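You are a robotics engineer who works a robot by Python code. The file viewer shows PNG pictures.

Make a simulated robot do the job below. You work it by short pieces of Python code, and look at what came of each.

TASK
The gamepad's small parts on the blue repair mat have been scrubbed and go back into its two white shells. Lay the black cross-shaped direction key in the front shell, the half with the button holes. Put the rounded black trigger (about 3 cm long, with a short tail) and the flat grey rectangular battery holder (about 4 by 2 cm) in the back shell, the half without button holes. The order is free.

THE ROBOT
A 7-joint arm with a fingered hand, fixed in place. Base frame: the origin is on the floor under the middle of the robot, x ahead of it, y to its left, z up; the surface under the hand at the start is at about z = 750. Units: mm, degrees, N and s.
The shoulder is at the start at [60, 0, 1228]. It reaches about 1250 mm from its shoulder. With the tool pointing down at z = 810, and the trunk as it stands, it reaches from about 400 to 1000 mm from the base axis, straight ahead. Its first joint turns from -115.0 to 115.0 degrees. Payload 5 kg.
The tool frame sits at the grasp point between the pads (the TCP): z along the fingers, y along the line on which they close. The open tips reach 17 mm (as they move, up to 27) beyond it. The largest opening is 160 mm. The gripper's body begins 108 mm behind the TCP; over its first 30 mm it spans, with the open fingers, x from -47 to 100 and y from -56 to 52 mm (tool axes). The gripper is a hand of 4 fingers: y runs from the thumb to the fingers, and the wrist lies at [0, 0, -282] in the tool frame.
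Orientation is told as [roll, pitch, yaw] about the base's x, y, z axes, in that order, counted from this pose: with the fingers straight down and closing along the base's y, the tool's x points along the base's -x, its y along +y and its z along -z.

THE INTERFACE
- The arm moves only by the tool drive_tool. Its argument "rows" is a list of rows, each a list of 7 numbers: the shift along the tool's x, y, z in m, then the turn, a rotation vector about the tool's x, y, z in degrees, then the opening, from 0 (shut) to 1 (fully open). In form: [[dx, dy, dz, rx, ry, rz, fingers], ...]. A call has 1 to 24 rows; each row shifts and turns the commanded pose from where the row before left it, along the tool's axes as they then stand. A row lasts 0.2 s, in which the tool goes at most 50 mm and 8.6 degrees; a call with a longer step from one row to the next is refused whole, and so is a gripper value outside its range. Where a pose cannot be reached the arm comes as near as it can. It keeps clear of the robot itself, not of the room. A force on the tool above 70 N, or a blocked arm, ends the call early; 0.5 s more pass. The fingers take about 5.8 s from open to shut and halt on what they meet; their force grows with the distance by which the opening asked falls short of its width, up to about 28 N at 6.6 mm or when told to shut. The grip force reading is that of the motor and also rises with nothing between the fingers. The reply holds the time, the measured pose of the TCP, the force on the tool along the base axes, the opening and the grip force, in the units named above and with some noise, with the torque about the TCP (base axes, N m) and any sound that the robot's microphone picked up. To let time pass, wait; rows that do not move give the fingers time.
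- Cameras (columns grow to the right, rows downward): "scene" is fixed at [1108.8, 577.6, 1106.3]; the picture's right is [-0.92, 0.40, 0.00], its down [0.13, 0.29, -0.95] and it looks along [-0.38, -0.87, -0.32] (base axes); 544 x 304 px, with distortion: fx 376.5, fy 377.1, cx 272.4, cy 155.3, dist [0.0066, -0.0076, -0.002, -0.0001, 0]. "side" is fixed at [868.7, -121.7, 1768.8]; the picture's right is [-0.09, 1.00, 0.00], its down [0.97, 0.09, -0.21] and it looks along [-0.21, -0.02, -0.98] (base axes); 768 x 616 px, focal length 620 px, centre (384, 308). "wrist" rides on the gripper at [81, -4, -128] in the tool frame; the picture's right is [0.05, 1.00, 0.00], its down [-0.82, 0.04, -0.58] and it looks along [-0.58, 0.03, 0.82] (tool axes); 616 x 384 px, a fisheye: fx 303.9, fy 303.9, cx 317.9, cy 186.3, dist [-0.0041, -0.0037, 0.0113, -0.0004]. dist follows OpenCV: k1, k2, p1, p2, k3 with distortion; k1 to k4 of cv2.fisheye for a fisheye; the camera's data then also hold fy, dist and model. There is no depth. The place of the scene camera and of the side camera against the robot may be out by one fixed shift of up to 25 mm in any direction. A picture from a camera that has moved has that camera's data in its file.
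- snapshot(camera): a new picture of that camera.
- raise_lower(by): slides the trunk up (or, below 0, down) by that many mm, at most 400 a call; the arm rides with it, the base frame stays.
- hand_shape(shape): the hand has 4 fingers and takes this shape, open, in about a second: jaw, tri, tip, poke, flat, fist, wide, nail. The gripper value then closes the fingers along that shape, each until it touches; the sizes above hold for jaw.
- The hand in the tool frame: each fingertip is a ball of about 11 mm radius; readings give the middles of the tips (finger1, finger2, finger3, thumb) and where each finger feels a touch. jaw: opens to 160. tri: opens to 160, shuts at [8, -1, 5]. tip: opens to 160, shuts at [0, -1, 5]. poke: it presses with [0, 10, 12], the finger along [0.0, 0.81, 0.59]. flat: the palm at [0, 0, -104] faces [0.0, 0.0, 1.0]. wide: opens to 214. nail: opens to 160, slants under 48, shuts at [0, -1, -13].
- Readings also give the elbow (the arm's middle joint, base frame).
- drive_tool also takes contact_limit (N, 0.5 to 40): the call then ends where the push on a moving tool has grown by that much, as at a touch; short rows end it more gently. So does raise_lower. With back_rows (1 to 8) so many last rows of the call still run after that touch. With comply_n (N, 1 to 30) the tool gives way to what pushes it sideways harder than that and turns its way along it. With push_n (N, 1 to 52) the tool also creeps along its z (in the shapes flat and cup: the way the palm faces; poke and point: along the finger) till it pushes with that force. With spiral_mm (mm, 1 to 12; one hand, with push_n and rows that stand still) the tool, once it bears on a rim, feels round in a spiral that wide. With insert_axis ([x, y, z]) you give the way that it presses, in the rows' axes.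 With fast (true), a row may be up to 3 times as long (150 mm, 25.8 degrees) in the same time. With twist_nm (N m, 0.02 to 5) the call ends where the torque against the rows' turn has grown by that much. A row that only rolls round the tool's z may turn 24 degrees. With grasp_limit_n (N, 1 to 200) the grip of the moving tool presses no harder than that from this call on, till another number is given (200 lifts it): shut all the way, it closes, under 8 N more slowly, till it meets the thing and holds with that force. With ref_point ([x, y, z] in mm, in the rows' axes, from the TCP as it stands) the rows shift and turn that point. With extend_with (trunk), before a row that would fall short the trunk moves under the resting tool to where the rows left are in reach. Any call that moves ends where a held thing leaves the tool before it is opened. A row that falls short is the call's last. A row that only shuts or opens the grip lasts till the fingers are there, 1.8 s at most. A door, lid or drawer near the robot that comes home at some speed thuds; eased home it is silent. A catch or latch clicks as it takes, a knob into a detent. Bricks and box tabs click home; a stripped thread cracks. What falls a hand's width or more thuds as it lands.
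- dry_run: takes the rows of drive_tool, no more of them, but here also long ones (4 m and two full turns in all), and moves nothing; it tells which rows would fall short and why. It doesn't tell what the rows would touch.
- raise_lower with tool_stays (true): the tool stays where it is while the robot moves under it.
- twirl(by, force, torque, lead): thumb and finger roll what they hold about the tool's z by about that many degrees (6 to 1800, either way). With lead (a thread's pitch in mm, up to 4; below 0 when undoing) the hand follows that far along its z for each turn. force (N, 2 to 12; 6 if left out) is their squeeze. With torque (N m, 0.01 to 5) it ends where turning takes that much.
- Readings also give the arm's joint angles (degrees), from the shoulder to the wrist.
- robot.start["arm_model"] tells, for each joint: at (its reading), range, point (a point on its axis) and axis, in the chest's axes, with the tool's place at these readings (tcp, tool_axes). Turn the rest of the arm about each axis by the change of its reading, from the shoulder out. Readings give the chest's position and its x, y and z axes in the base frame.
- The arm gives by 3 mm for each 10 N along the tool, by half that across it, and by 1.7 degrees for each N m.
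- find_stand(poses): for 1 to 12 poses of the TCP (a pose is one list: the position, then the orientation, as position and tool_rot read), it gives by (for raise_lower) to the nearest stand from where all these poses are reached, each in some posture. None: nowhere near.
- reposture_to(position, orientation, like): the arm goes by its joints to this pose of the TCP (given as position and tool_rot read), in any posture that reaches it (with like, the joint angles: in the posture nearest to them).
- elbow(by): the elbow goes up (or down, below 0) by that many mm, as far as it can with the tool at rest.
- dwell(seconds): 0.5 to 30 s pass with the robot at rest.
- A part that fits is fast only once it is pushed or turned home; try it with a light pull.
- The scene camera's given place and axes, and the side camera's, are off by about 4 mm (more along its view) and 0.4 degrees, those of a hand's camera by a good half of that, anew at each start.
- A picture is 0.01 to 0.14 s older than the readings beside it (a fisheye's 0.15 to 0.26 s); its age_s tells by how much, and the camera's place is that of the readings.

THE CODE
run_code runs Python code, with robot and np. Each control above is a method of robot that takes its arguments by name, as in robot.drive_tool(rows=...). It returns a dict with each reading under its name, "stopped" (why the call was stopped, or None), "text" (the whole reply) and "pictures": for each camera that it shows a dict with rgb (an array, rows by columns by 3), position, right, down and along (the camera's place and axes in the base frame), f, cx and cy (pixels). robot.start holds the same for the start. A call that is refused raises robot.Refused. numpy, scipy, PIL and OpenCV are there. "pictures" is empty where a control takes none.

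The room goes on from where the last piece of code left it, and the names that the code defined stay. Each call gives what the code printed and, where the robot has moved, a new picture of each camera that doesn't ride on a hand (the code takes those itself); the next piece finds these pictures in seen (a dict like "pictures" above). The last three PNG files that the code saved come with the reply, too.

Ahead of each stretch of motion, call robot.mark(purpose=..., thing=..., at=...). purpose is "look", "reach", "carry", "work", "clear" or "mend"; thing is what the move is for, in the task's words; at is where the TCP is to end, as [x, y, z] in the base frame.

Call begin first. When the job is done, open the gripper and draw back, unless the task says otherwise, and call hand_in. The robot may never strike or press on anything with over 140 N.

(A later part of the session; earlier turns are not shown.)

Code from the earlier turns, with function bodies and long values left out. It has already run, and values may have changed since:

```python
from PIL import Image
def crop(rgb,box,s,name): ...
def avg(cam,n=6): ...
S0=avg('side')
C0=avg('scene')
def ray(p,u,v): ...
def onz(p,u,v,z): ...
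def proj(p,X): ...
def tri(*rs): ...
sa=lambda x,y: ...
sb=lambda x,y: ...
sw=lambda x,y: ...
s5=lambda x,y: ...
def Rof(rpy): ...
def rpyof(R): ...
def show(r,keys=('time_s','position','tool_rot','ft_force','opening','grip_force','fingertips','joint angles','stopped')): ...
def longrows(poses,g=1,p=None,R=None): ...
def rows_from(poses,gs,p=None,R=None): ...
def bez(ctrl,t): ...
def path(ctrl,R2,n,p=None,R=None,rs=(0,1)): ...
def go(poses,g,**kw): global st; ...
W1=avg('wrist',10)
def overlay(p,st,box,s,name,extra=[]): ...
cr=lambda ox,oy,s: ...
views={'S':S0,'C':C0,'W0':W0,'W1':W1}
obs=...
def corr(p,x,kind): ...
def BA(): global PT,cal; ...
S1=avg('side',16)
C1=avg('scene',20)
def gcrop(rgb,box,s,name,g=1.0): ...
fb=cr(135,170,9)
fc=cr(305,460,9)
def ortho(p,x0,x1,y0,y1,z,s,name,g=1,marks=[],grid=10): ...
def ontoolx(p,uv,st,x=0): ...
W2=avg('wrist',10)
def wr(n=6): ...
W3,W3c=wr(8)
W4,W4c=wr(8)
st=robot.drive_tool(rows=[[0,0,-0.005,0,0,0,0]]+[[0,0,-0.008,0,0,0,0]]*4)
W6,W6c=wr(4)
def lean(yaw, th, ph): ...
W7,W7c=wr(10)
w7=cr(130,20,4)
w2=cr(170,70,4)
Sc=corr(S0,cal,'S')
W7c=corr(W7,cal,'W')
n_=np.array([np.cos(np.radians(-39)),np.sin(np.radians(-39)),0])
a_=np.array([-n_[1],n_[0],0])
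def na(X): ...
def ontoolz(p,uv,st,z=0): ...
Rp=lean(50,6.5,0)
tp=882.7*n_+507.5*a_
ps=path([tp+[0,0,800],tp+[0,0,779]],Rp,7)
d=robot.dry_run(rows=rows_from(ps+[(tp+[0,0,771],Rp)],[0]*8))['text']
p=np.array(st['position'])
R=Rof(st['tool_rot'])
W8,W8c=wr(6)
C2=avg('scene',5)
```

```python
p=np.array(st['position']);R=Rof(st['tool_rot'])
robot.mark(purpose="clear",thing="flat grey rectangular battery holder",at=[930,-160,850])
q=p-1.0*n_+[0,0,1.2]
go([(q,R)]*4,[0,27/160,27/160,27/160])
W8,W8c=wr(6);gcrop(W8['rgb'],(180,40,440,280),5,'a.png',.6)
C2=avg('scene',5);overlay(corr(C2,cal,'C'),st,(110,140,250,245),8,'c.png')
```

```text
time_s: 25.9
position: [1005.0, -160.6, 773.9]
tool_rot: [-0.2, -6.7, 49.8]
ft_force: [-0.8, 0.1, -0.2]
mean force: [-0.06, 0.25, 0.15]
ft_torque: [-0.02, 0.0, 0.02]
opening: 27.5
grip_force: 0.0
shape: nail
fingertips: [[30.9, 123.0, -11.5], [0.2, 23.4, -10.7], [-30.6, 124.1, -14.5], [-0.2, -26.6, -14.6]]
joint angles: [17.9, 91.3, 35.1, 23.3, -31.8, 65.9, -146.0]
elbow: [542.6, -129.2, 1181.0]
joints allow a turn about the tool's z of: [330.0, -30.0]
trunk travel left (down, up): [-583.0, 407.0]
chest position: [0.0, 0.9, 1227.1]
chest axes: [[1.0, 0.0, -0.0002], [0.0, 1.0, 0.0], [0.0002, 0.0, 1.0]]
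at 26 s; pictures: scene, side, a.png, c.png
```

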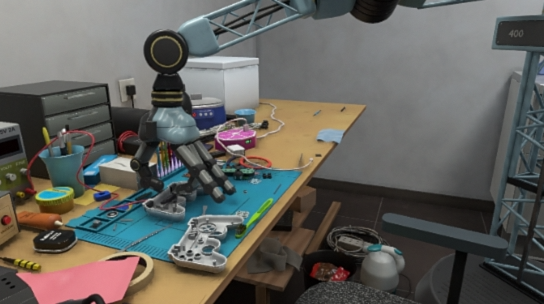

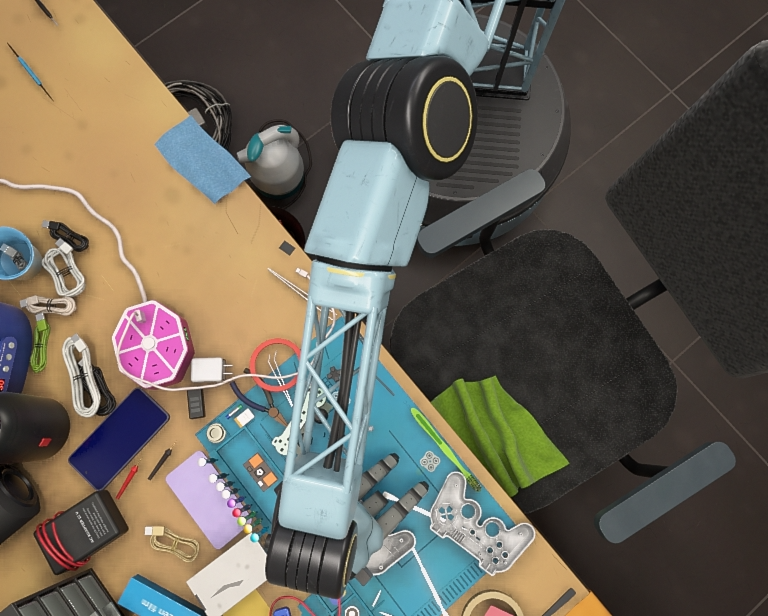

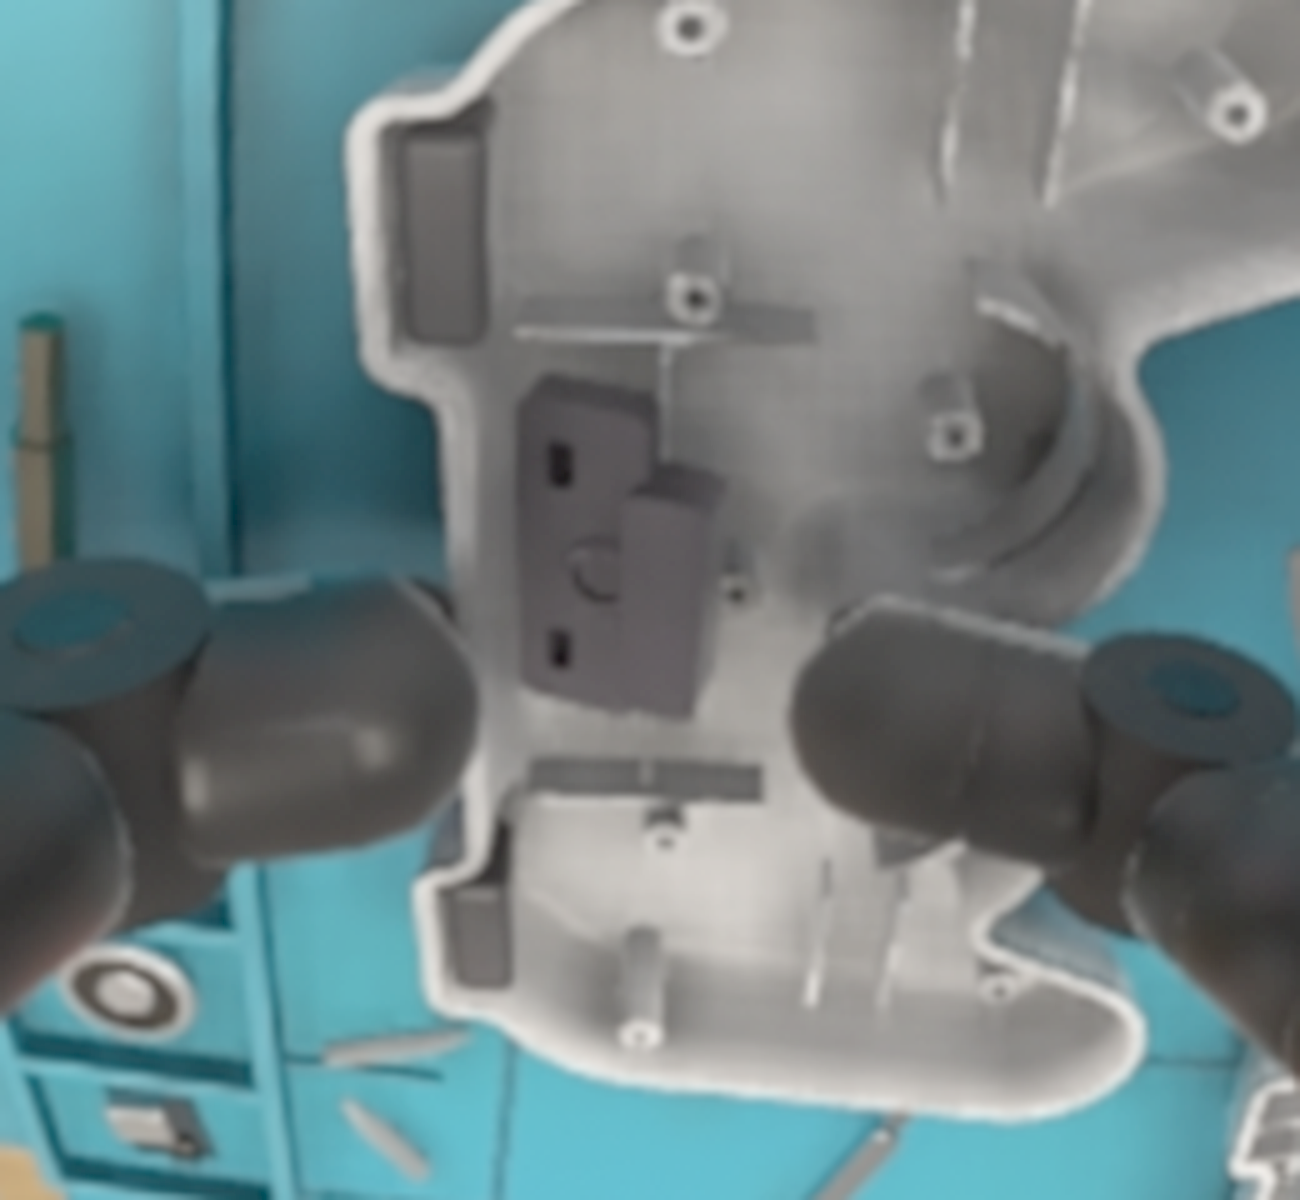

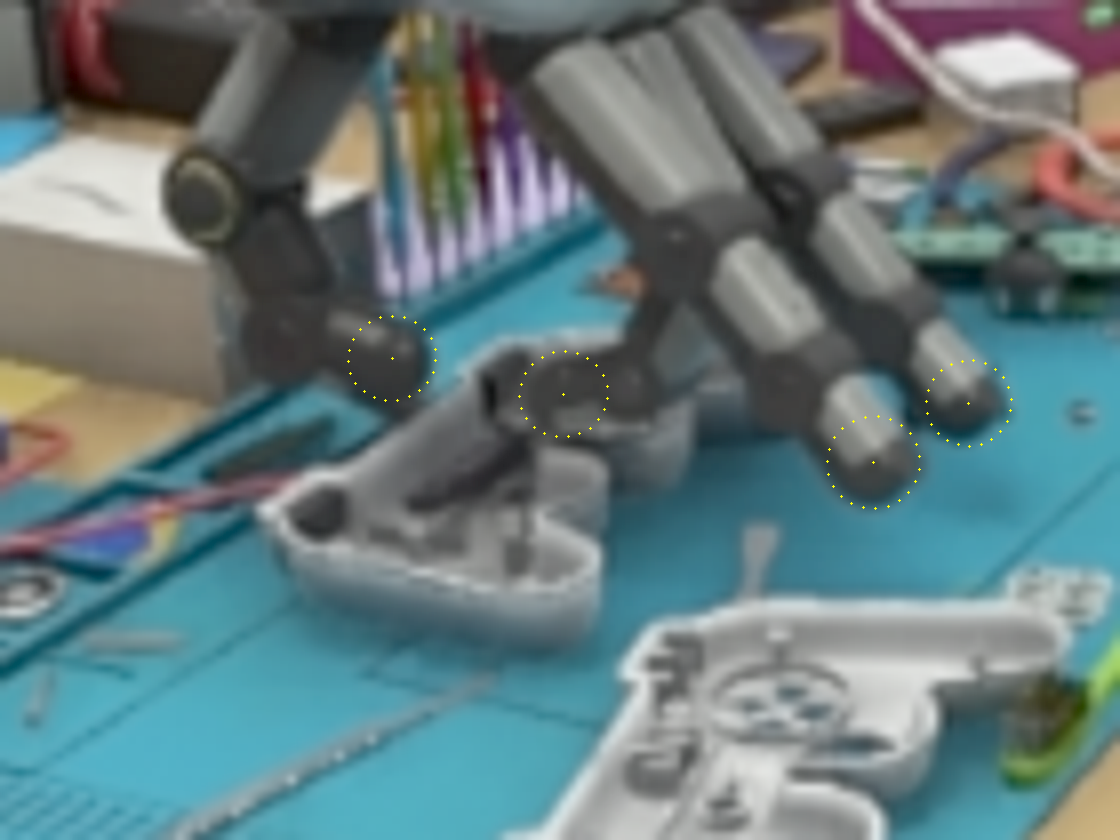

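```python
W9=W8;st9=dict(st)
ims=[]
for v in (W1,W3,W6,W7,S1,C1):
    k='W' if v.get('model')=='fisheye' else ('C' if v is C1 else 'S');vc=corr(v,cal,k)
    u=proj(vc,[880,-161,758])[0];dd=np.linalg.norm(vc['position']-[880,-161,758]);h=int(24*v['f']/dd)
    im=Image.fromarray(v['rgb']).crop((int(u[0])-h,int(u[1])-h,int(u[0])+h,int(u[1])+h)).resize((420,420),Image.BICUBIC)
    ims.append((255*(np.array(im)/255.)**.55).astype(np.uint8));print(vc['position'])
Image.fromarray(np.vstack([np.hstack(ims[:3]),np.hstack(ims[3:])])).save('a.png')
ortho(corr(W7,cal,'W'),850,910,-190,-130,757,10,'b.png',.55)
ortho(corr(W3,cal,'W'),850,910,-190,-130,757,10,'c.png',.55)
```

```text
[ 684.3 -251.1  976.7]
[ 751.  -211.5  881.7]
[ 764.5 -192.1  915.7]
[ 920.7 -226.7  928.2]
[ 859.6 -118.5 1757.3]
[1098.5  585.6 1093.3]
at 26 s; pictures: a.png, b.png, c.png
```

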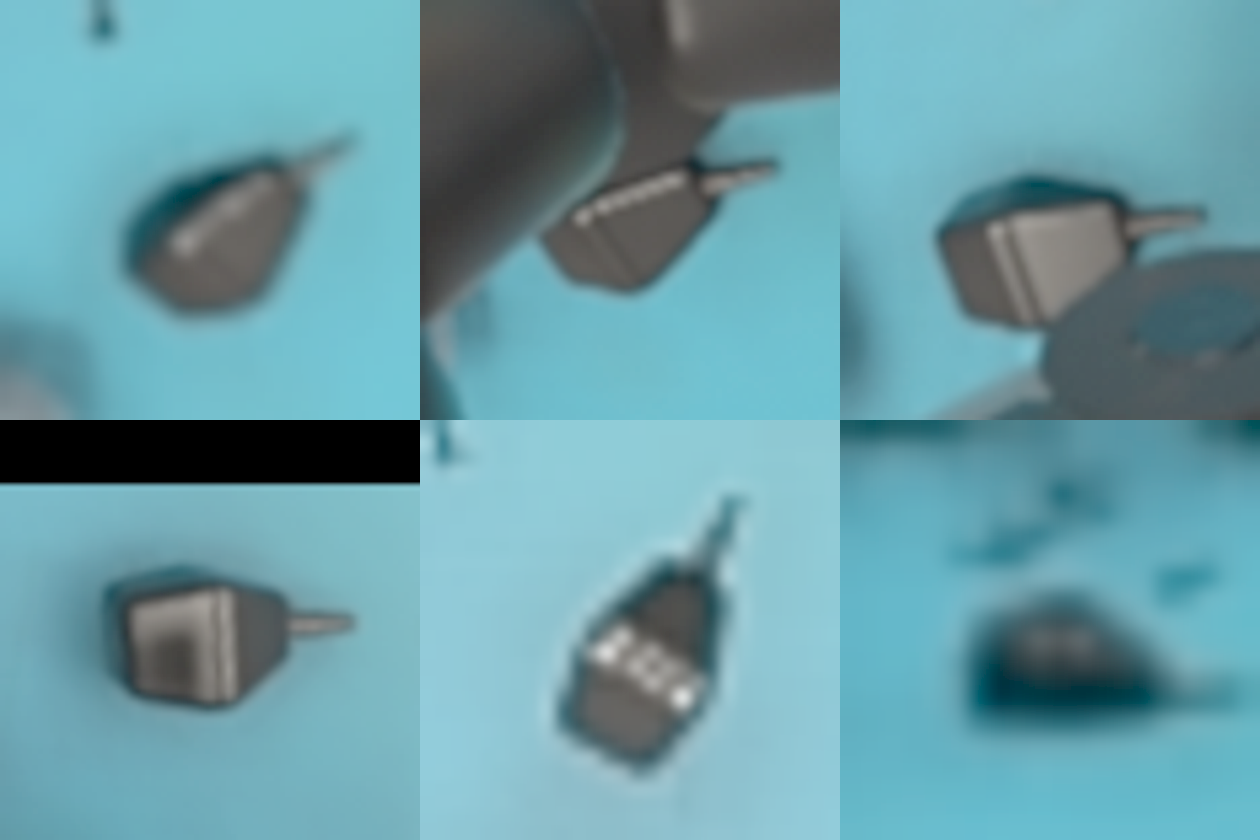

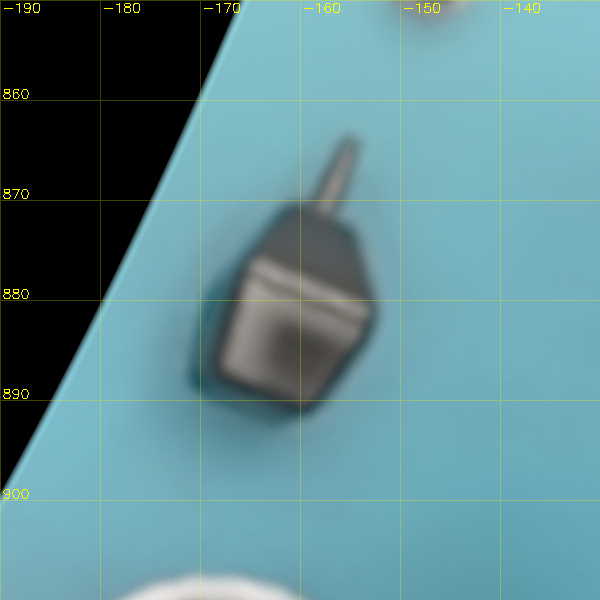

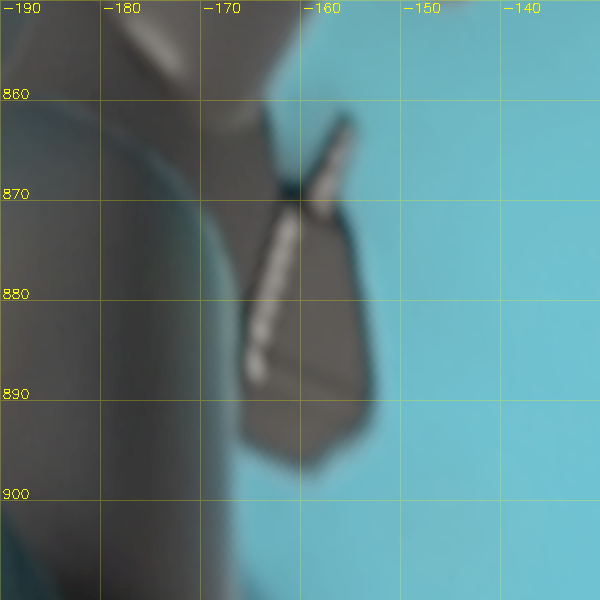

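```python
go(path([[1004,-160.5,805],[972,-160,828]],lean(36,3,0),7,rs=(.25,1)),60/160)
robot.mark(purpose="reach",thing="rounded black trigger",at=[882.5,-162,771])
st=robot.hand_shape(shape="tip");print(st['text'])
go(path([[895,-161,840],[882.5,-162,808]],Rof([0,0,-23]),20),26/160)
st10=dict(st);W10,W10c=wr(8);overlay(W10c,st,(150,50,490,330),4,'a.png')
ortho(W10c,850,920,-200,-125,764,10,'b.png',.55)
C2=avg('scene',5);overlay(corr(C2,cal,'C'),st,(160,120,300,225),8,'c.png')
```

```text
time_s: 27.8
position: [972.7, -159.3, 828.5]
tool_rot: [0.2, -3.0, 35.9]
ft_force: [0.0, -0.2, -0.2]
ft_torque: [0.04, 0.04, 0.0]
opening: 60.2
grip_force: 0.0
shape: nail
fingertips: [[30.9, 123.0, -11.5], [-0.3, 39.6, -2.8], [-29.7, 125.1, -15.0], [0.3, -43.2, -4.0]]
joint angles: [21.0, 79.4, 30.3, 43.0, -31.5, 61.3, -125.3]
elbow: [535.5, -159.5, 1281.7]
joints allow a turn about the tool's z of: [320.0, -50.0]
trunk travel left (down, up): [-583.0, 407.0]
chest position: [-0.1, 1.0, 1227.1]
chest axes: [[1.0, 0.0, -0.0001], [0.0, 1.0, -0.0001], [0.0001, 0.0001, 1.0]]
time_s: 28.7
position: [972.7, -159.5, 828.4]
tool_rot: [0.3, -3.0, 35.9]
ft_force: [-0.4, -0.1, 0.4]
ft_torque: [0.06, 0.0, 0.0]
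opening: 159.7
grip_force: 0.0
shape: tip
fingertips: [[30.9, 123.0, -11.5], [0.1, 88.8, 6.9], [-29.7, 125.1, -15.0], [-0.4, -91.3, 5.0]]
joint angles: [21.0, 79.4, 30.3, 42.9, -31.5, 61.4, -125.3]
elbow: [535.5, -159.5, 1281.7]
trunk travel left (down, up): [-583.0, 407.0]
chest position: [0.0, 0.8, 1227.1]
chest axes: [[1.0, 0.0, -0.0002], [0.0, 1.0, 0.0], [0.0002, 0.0, 1.0]]
time_s: 33.0
position: [881.8, -162.7, 807.6]
tool_rot: [0.0, 0.0, -22.8]
ft_force: [-0.1, -0.8, 0.1]
ft_torque: [0.02, 0.0, 0.0]
opening: 25.2
grip_force: 0.0
shape: tip
fingertips: [[29.8, 123.9, -15.1], [0.0, 23.2, 6.2], [-29.6, 124.3, -15.1], [0.1, -26.7, 4.4]]
joint angles: [19.9, 68.6, 16.2, 66.7, -20.5, 47.4, -66.8]
elbow: [516.8, -153.7, 1368.4]
joints allow a turn about the tool's z of: [280.0, -120.0]
trunk travel left (down, up): [-583.0, 407.0]
chest position: [-0.1, 0.9, 1227.1]
chest axes: [[1.0, 0.0, -0.0001], [0.0, 1.0, -0.0001], [0.0001, 0.0001, 1.0]]
at 33 s; pictures: scene, side, a.png, b.png, c.png
```

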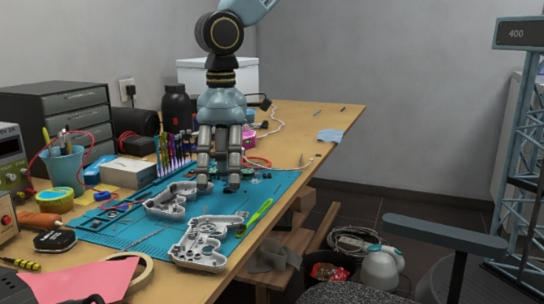

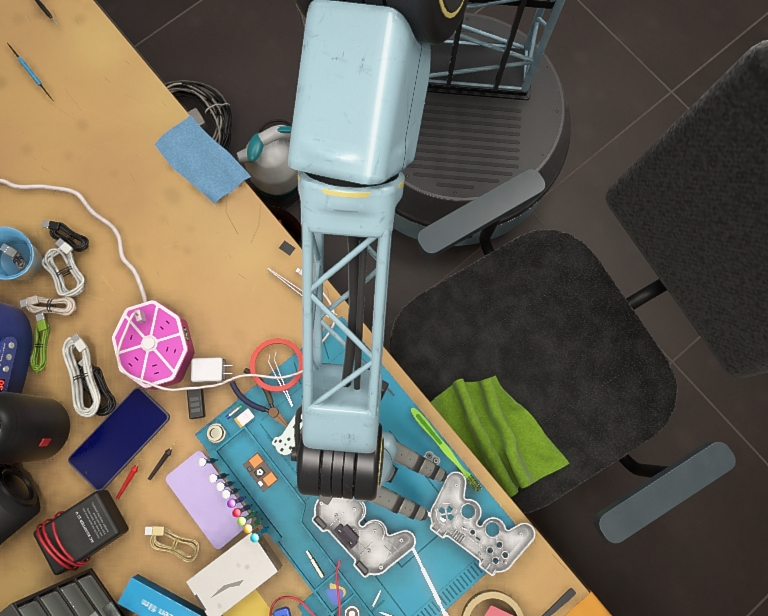

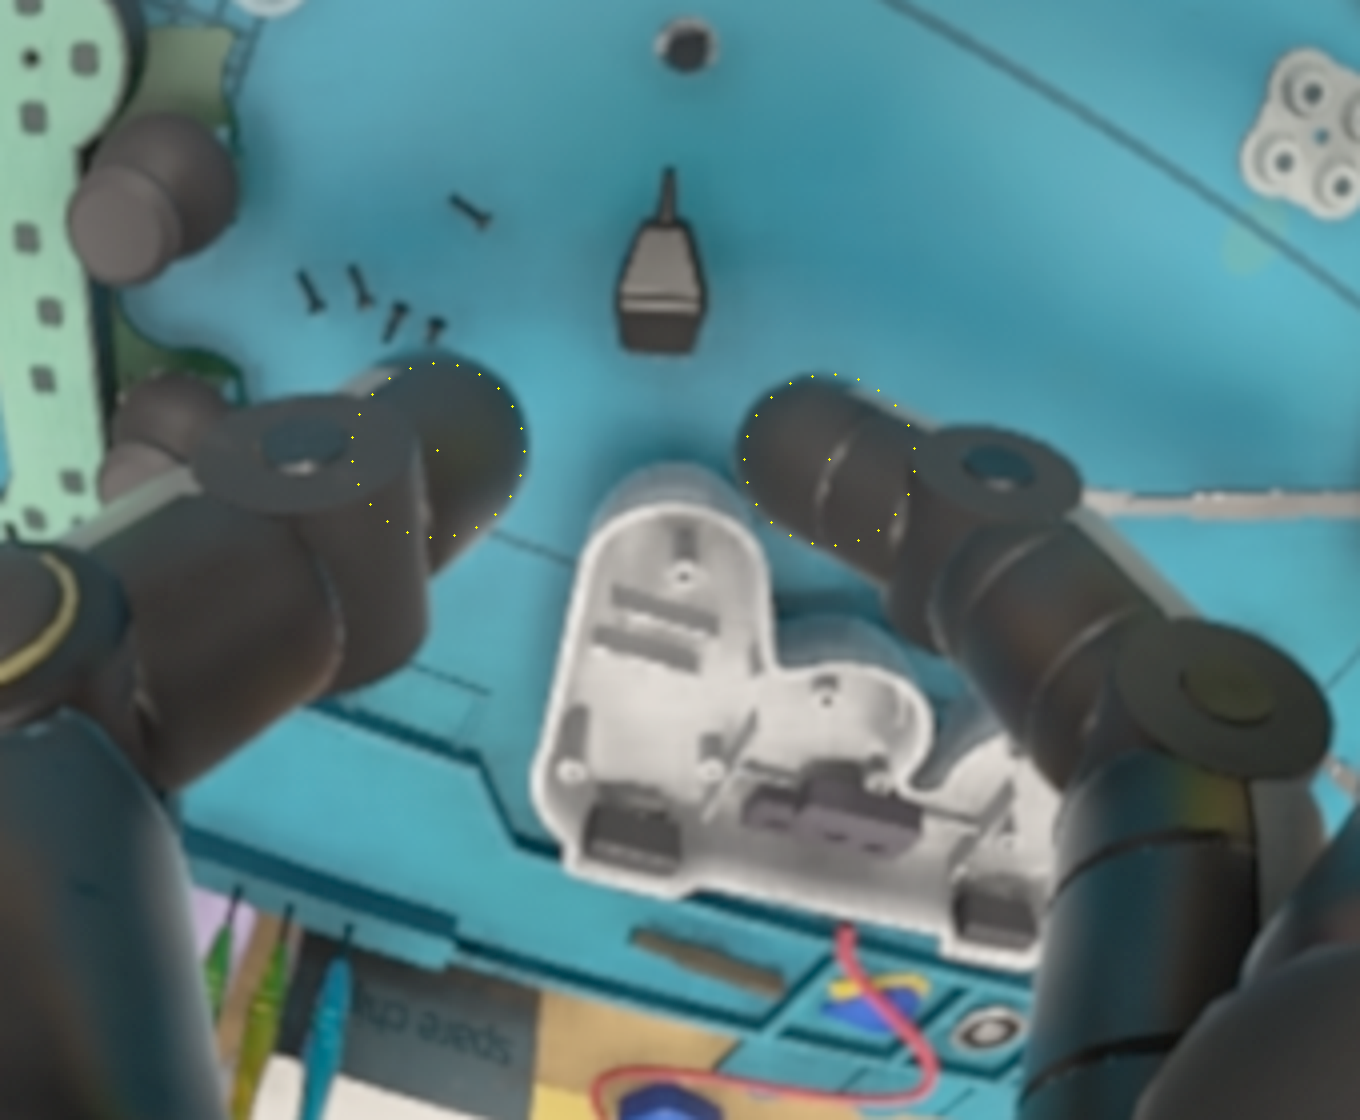

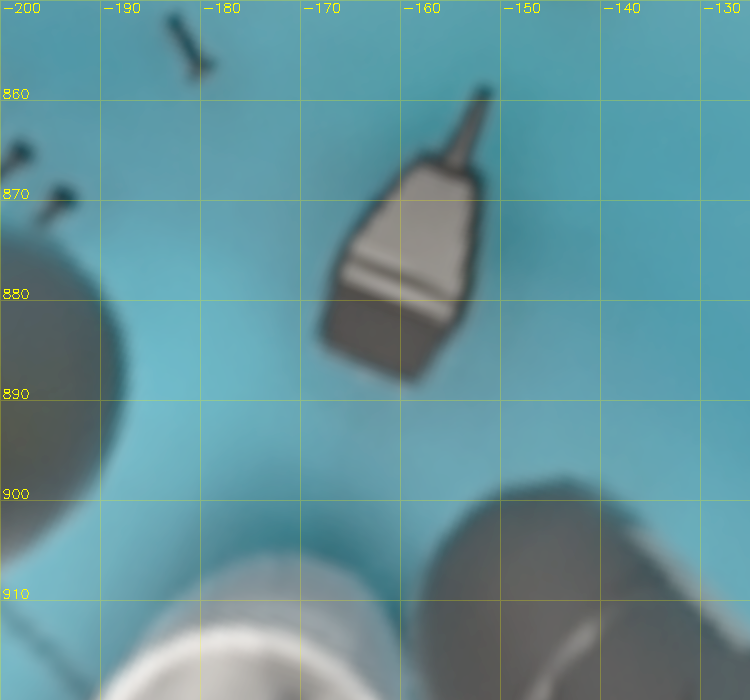

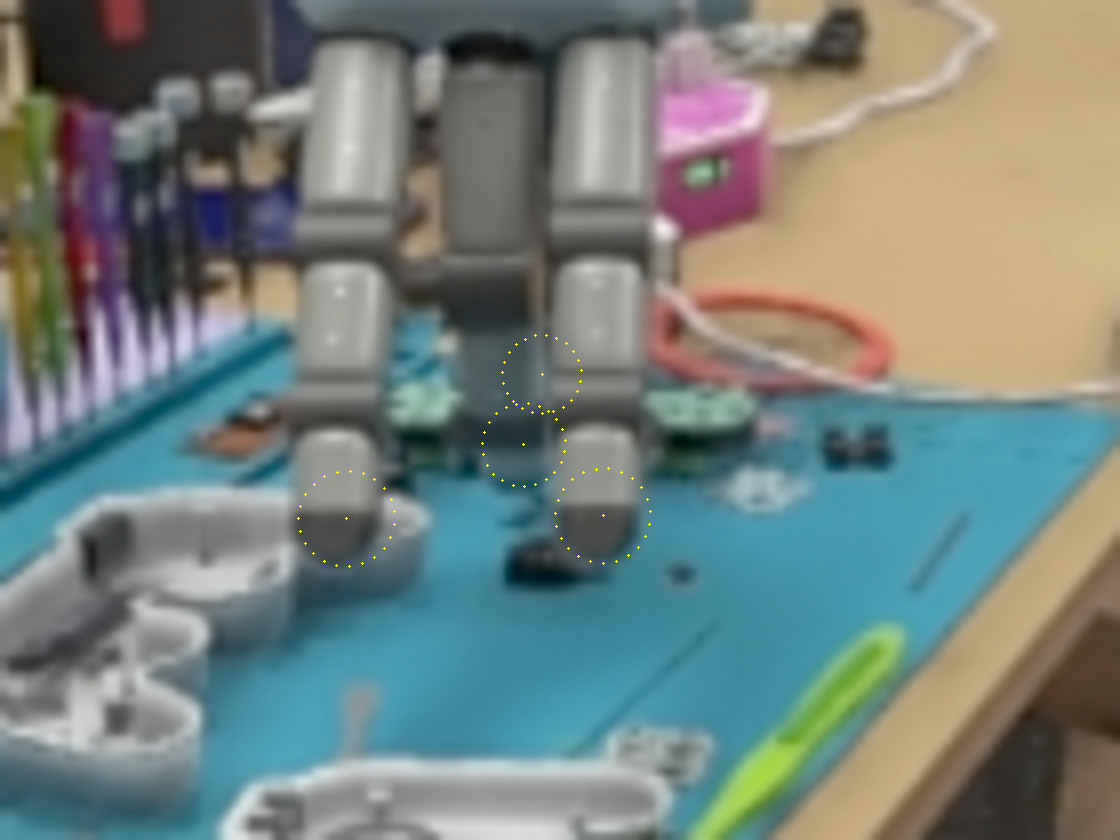

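```python
go(path([[881.8,-159.5,790],[881.8,-159.5,771.2]],Rof([0,0,-23]),7),26/160)
st11=dict(st);W11,W11c=wr(8);overlay(W11c,st,(210,110,410,260),6,'a.png')
R=Rof(st['tool_rot']);tips=[np.array(st['position'])+R@np.array(f) for f in st['fingertips']];print(tips)
ortho(W11c,850,920,-200,-125,765,10,'b.png',.55,marks=[(t[0],t[1],11) for t in tips])
C2=avg('scene',5);overlay(corr(C2,cal,'C'),st,(160,130,300,235),8,'c.png')
```

```text
time_s: 34.7
position: [883.2, -160.3, 772.5]
tool_rot: [0.0, 0.1, -22.8]
ft_force: [-0.8, -0.1, 1.6]
ft_torque: [-0.04, 0.03, 0.01]
opening: 25.4
grip_force: 0.0
shape: tip
fingertips: [[29.8, 123.9, -15.1], [0.0, 23.2, 6.2], [-29.6, 124.3, -15.1], [0.1, -26.7, 4.4]]
touch: [-, [-1.2, 20.7, 19.7], -, [-1.6, -29.6, 18.8]]
joint angles: [19.2, 71.7, 15.7, 64.9, -20.8, 46.0, -66.6]
elbow: [524.3, -152.0, 1343.7]
joints allow a turn about the tool's z of: [280.0, -120.0]
trunk travel left (down, up): [-583.0, 407.0]
chest position: [-0.2, 0.9, 1227.1]
chest axes: [[1.0, 0.0, 0.0], [0.0, 1.0, 0.0], [0.0, 0.0, 1.0]]
[array([903.8, -34.5, 787.7]), array([ 892.2, -138.9,  766.3]), array([958.7, -57.2, 787.5]), array([ 872.8, -184.9,  768.1])]
at 35 s; pictures: scene, side, a.png, b.png, c.png
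```

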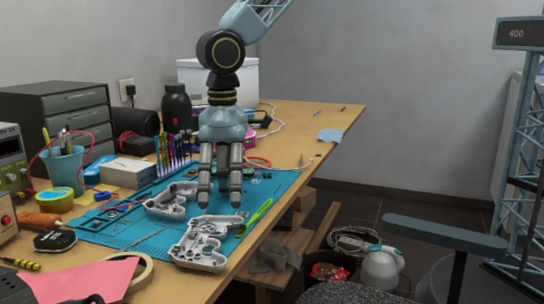

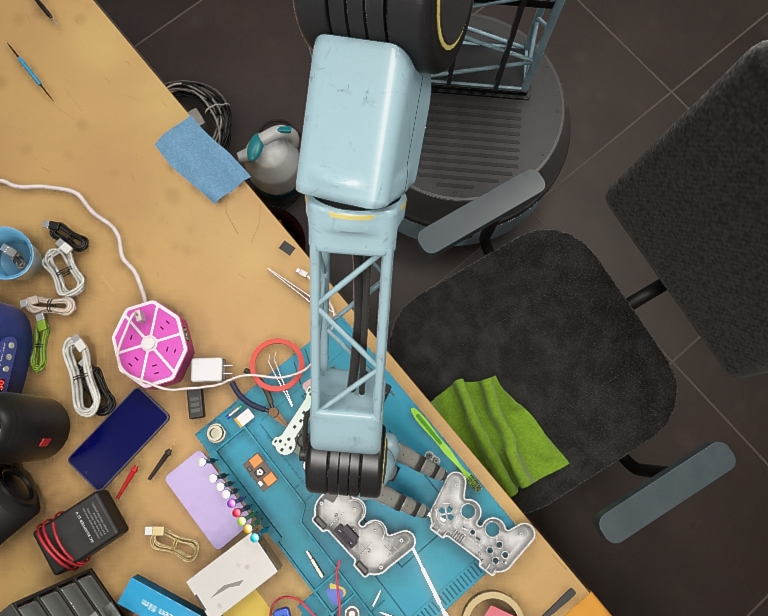

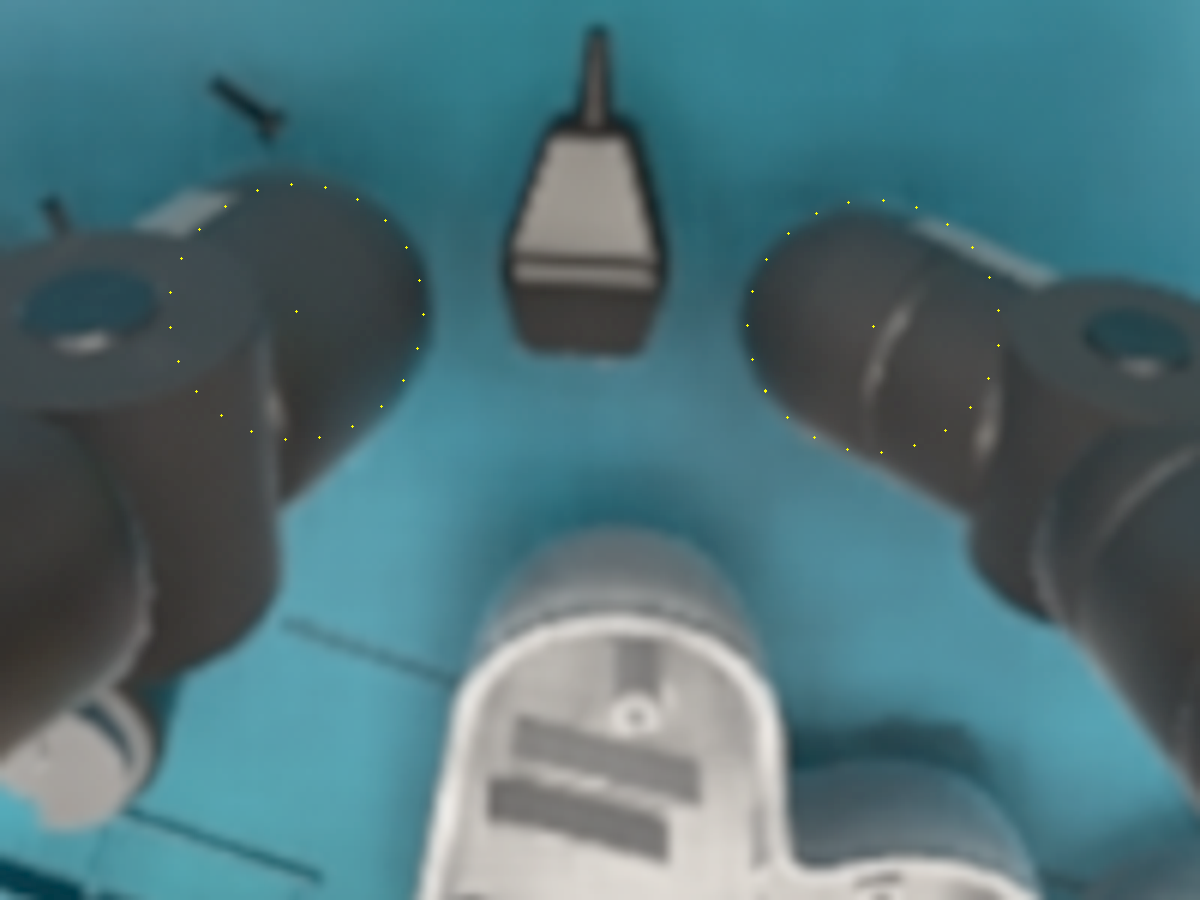

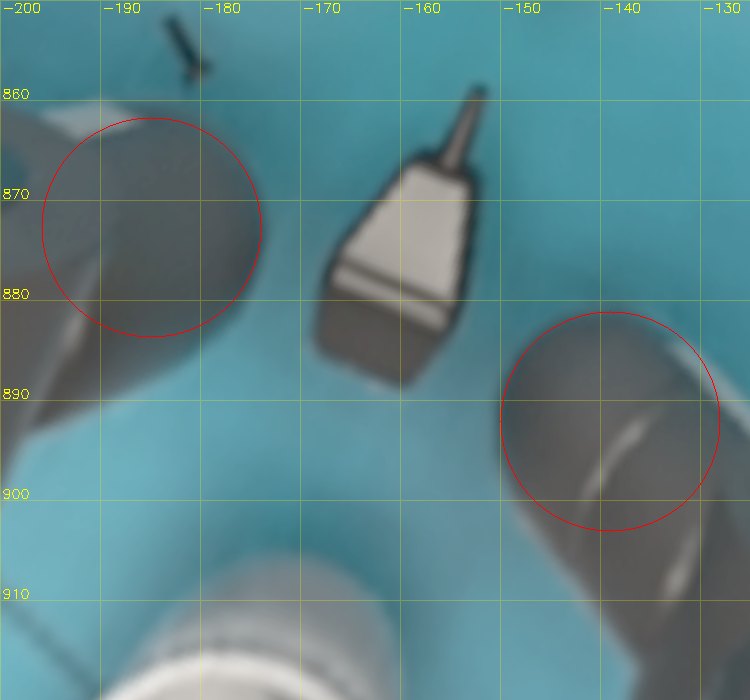

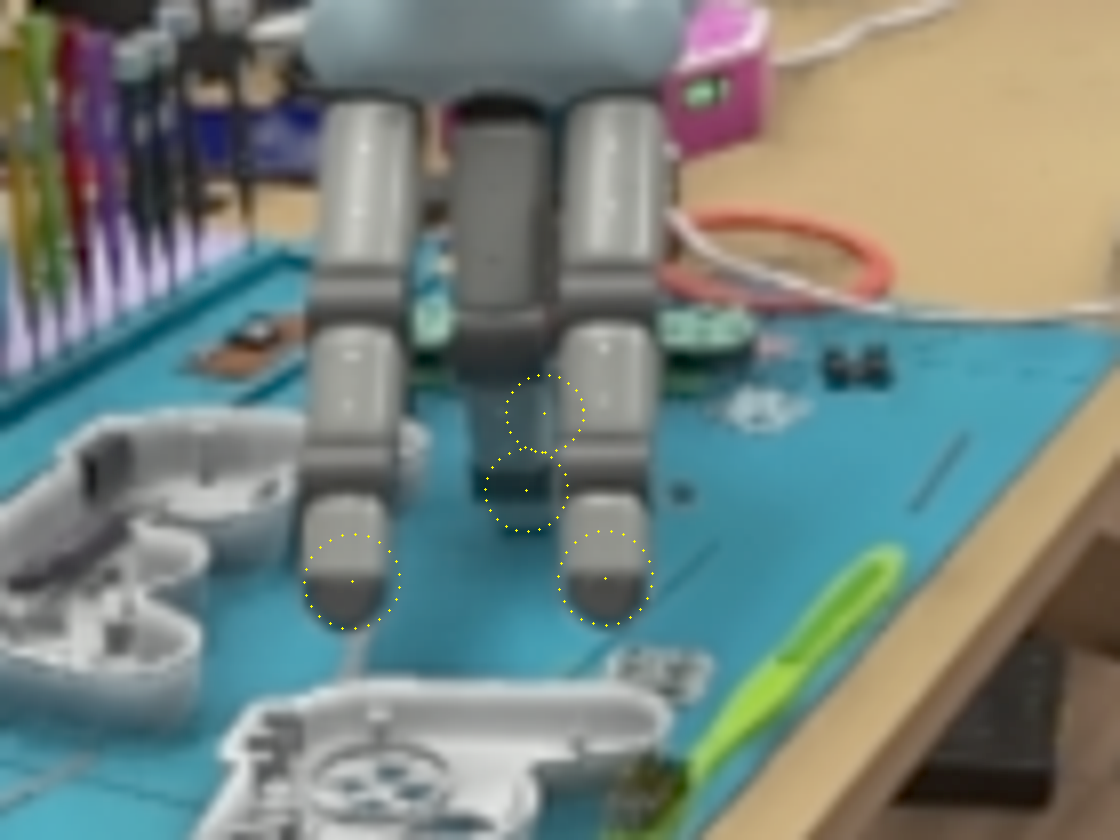

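```python
st=robot.drive_tool(rows=[[0.0015,0,0,0,0,0,22/160],[0,0,0,0,0,0,0],[0,0,0,0,0,0,0]],grasp_limit_n=5);print(st['text'])
W12,W12c=wr(6);overlay(W12c,st,(210,110,410,260),6,'a.png')
```

```text
time_s: 35.5
position: [881.1, -158.7, 772.5]
tool_rot: [0.0, 0.0, -22.8]
ft_force: [0.1, -1.0, 0.9]
mean force: [-0.01, -0.17, 1.74]
ft_torque: [-0.07, -0.03, 0.0]
opening: 19.0
grip_force: 4.8
shape: tip
fingertips: [[29.6, 115.3, -7.8], [-0.5, 13.8, 4.2], [-29.1, 114.0, -7.3], [0.2, -20.7, 3.1]]
touch: [-, [1.7, 6.0, 6.2], -, [0.0, -14.1, 10.3]]
joint angles: [19.2, 71.5, 15.6, 65.5, -20.9, 45.7, -66.5]
elbow: [522.8, -150.5, 1347.2]
joints allow a turn about the tool's z of: [280.0, -120.0]
trunk travel left (down, up): [-583.0, 407.0]
chest position: [0.0, 0.9, 1227.0]
chest axes: [[1.0, 0.0, -0.0001], [0.0, 1.0, 0.0], [0.0001, 0.0, 1.0]]
stopped in row 3: the held thing left the tool; the commanded pose is now the measured one
at 35 s; pictures: scene, side, a.png
```

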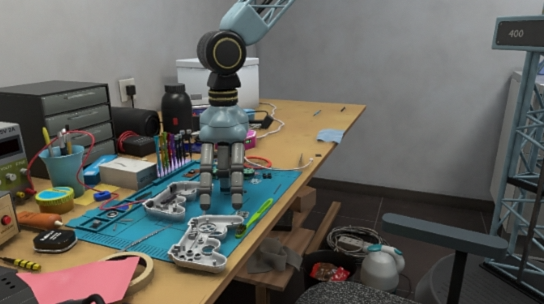

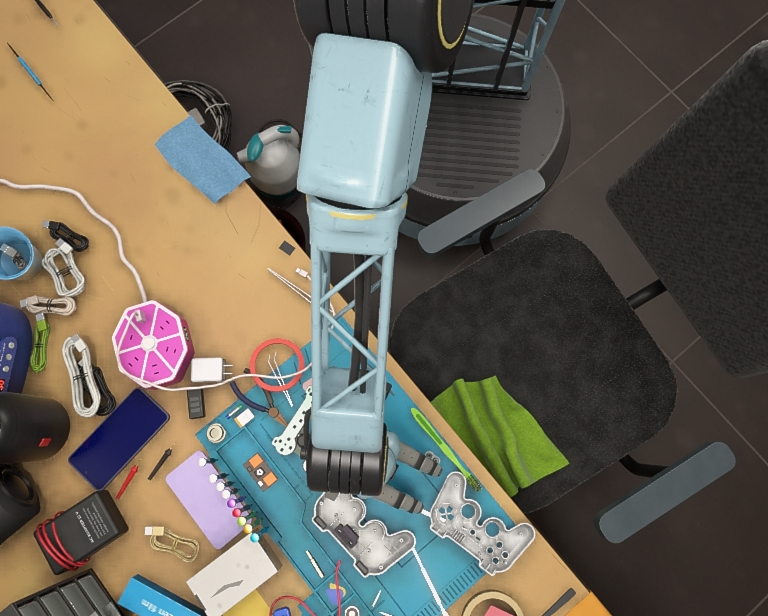

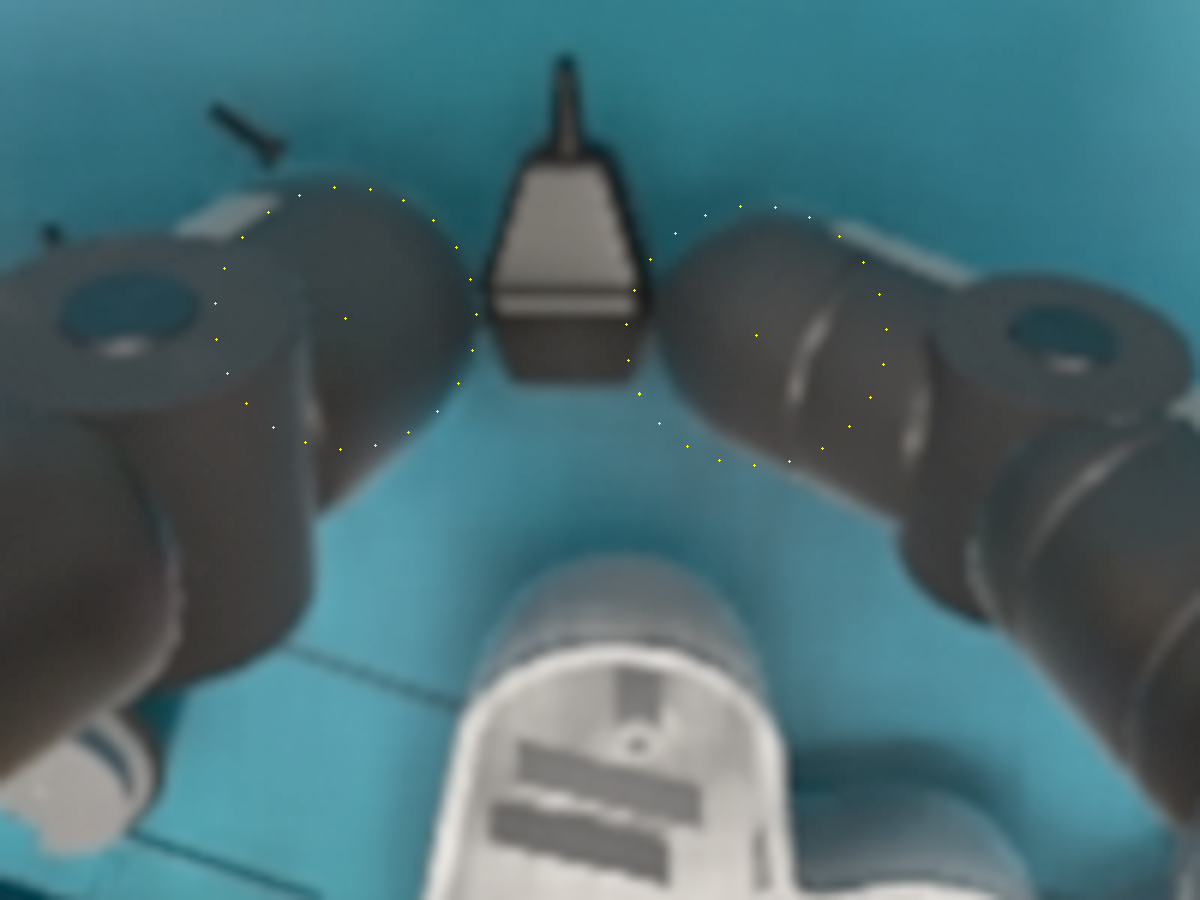

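```python
st=robot.drive_tool(rows=[[0,0,0,0,0,0,0]]);print(st['text'])
W12,W12c=wr(6);overlay(W12c,st,(210,110,410,260),6,'a.png')
```

```text
time_s: 36.2
position: [881.2, -158.6, 772.5]
tool_rot: [0.1, 0.0, -22.8]
ft_force: [0.4, 0.3, 0.5]
mean force: [0.17, 0.03, 0.34]
ft_torque: [0.01, -0.05, 0.03]
opening: 18.0
grip_force: 5.3
shape: tip
fingertips: [[31.7, 104.0, 0.2], [-0.5, 13.8, 4.2], [-30.1, 100.5, 2.2], [0.2, -20.7, 3.1]]
touch: [-, [1.3, 5.8, 6.5], -, [-0.3, -10.6, 6.8]]
joint angles: [19.2, 71.5, 15.7, 65.5, -20.9, 45.7, -66.5]
elbow: [522.8, -150.5, 1347.2]
joints allow a turn about the tool's z of: [280.0, -120.0]
trunk travel left (down, up): [-583.0, 407.0]
chest position: [0.0, 0.9, 1227.1]
chest axes: [[1.0, 0.0001, -0.0001], [-0.0001, 1.0, 0.0], [0.0001, 0.0, 1.0]]
at 36 s; pictures: scene, side, a.png
```

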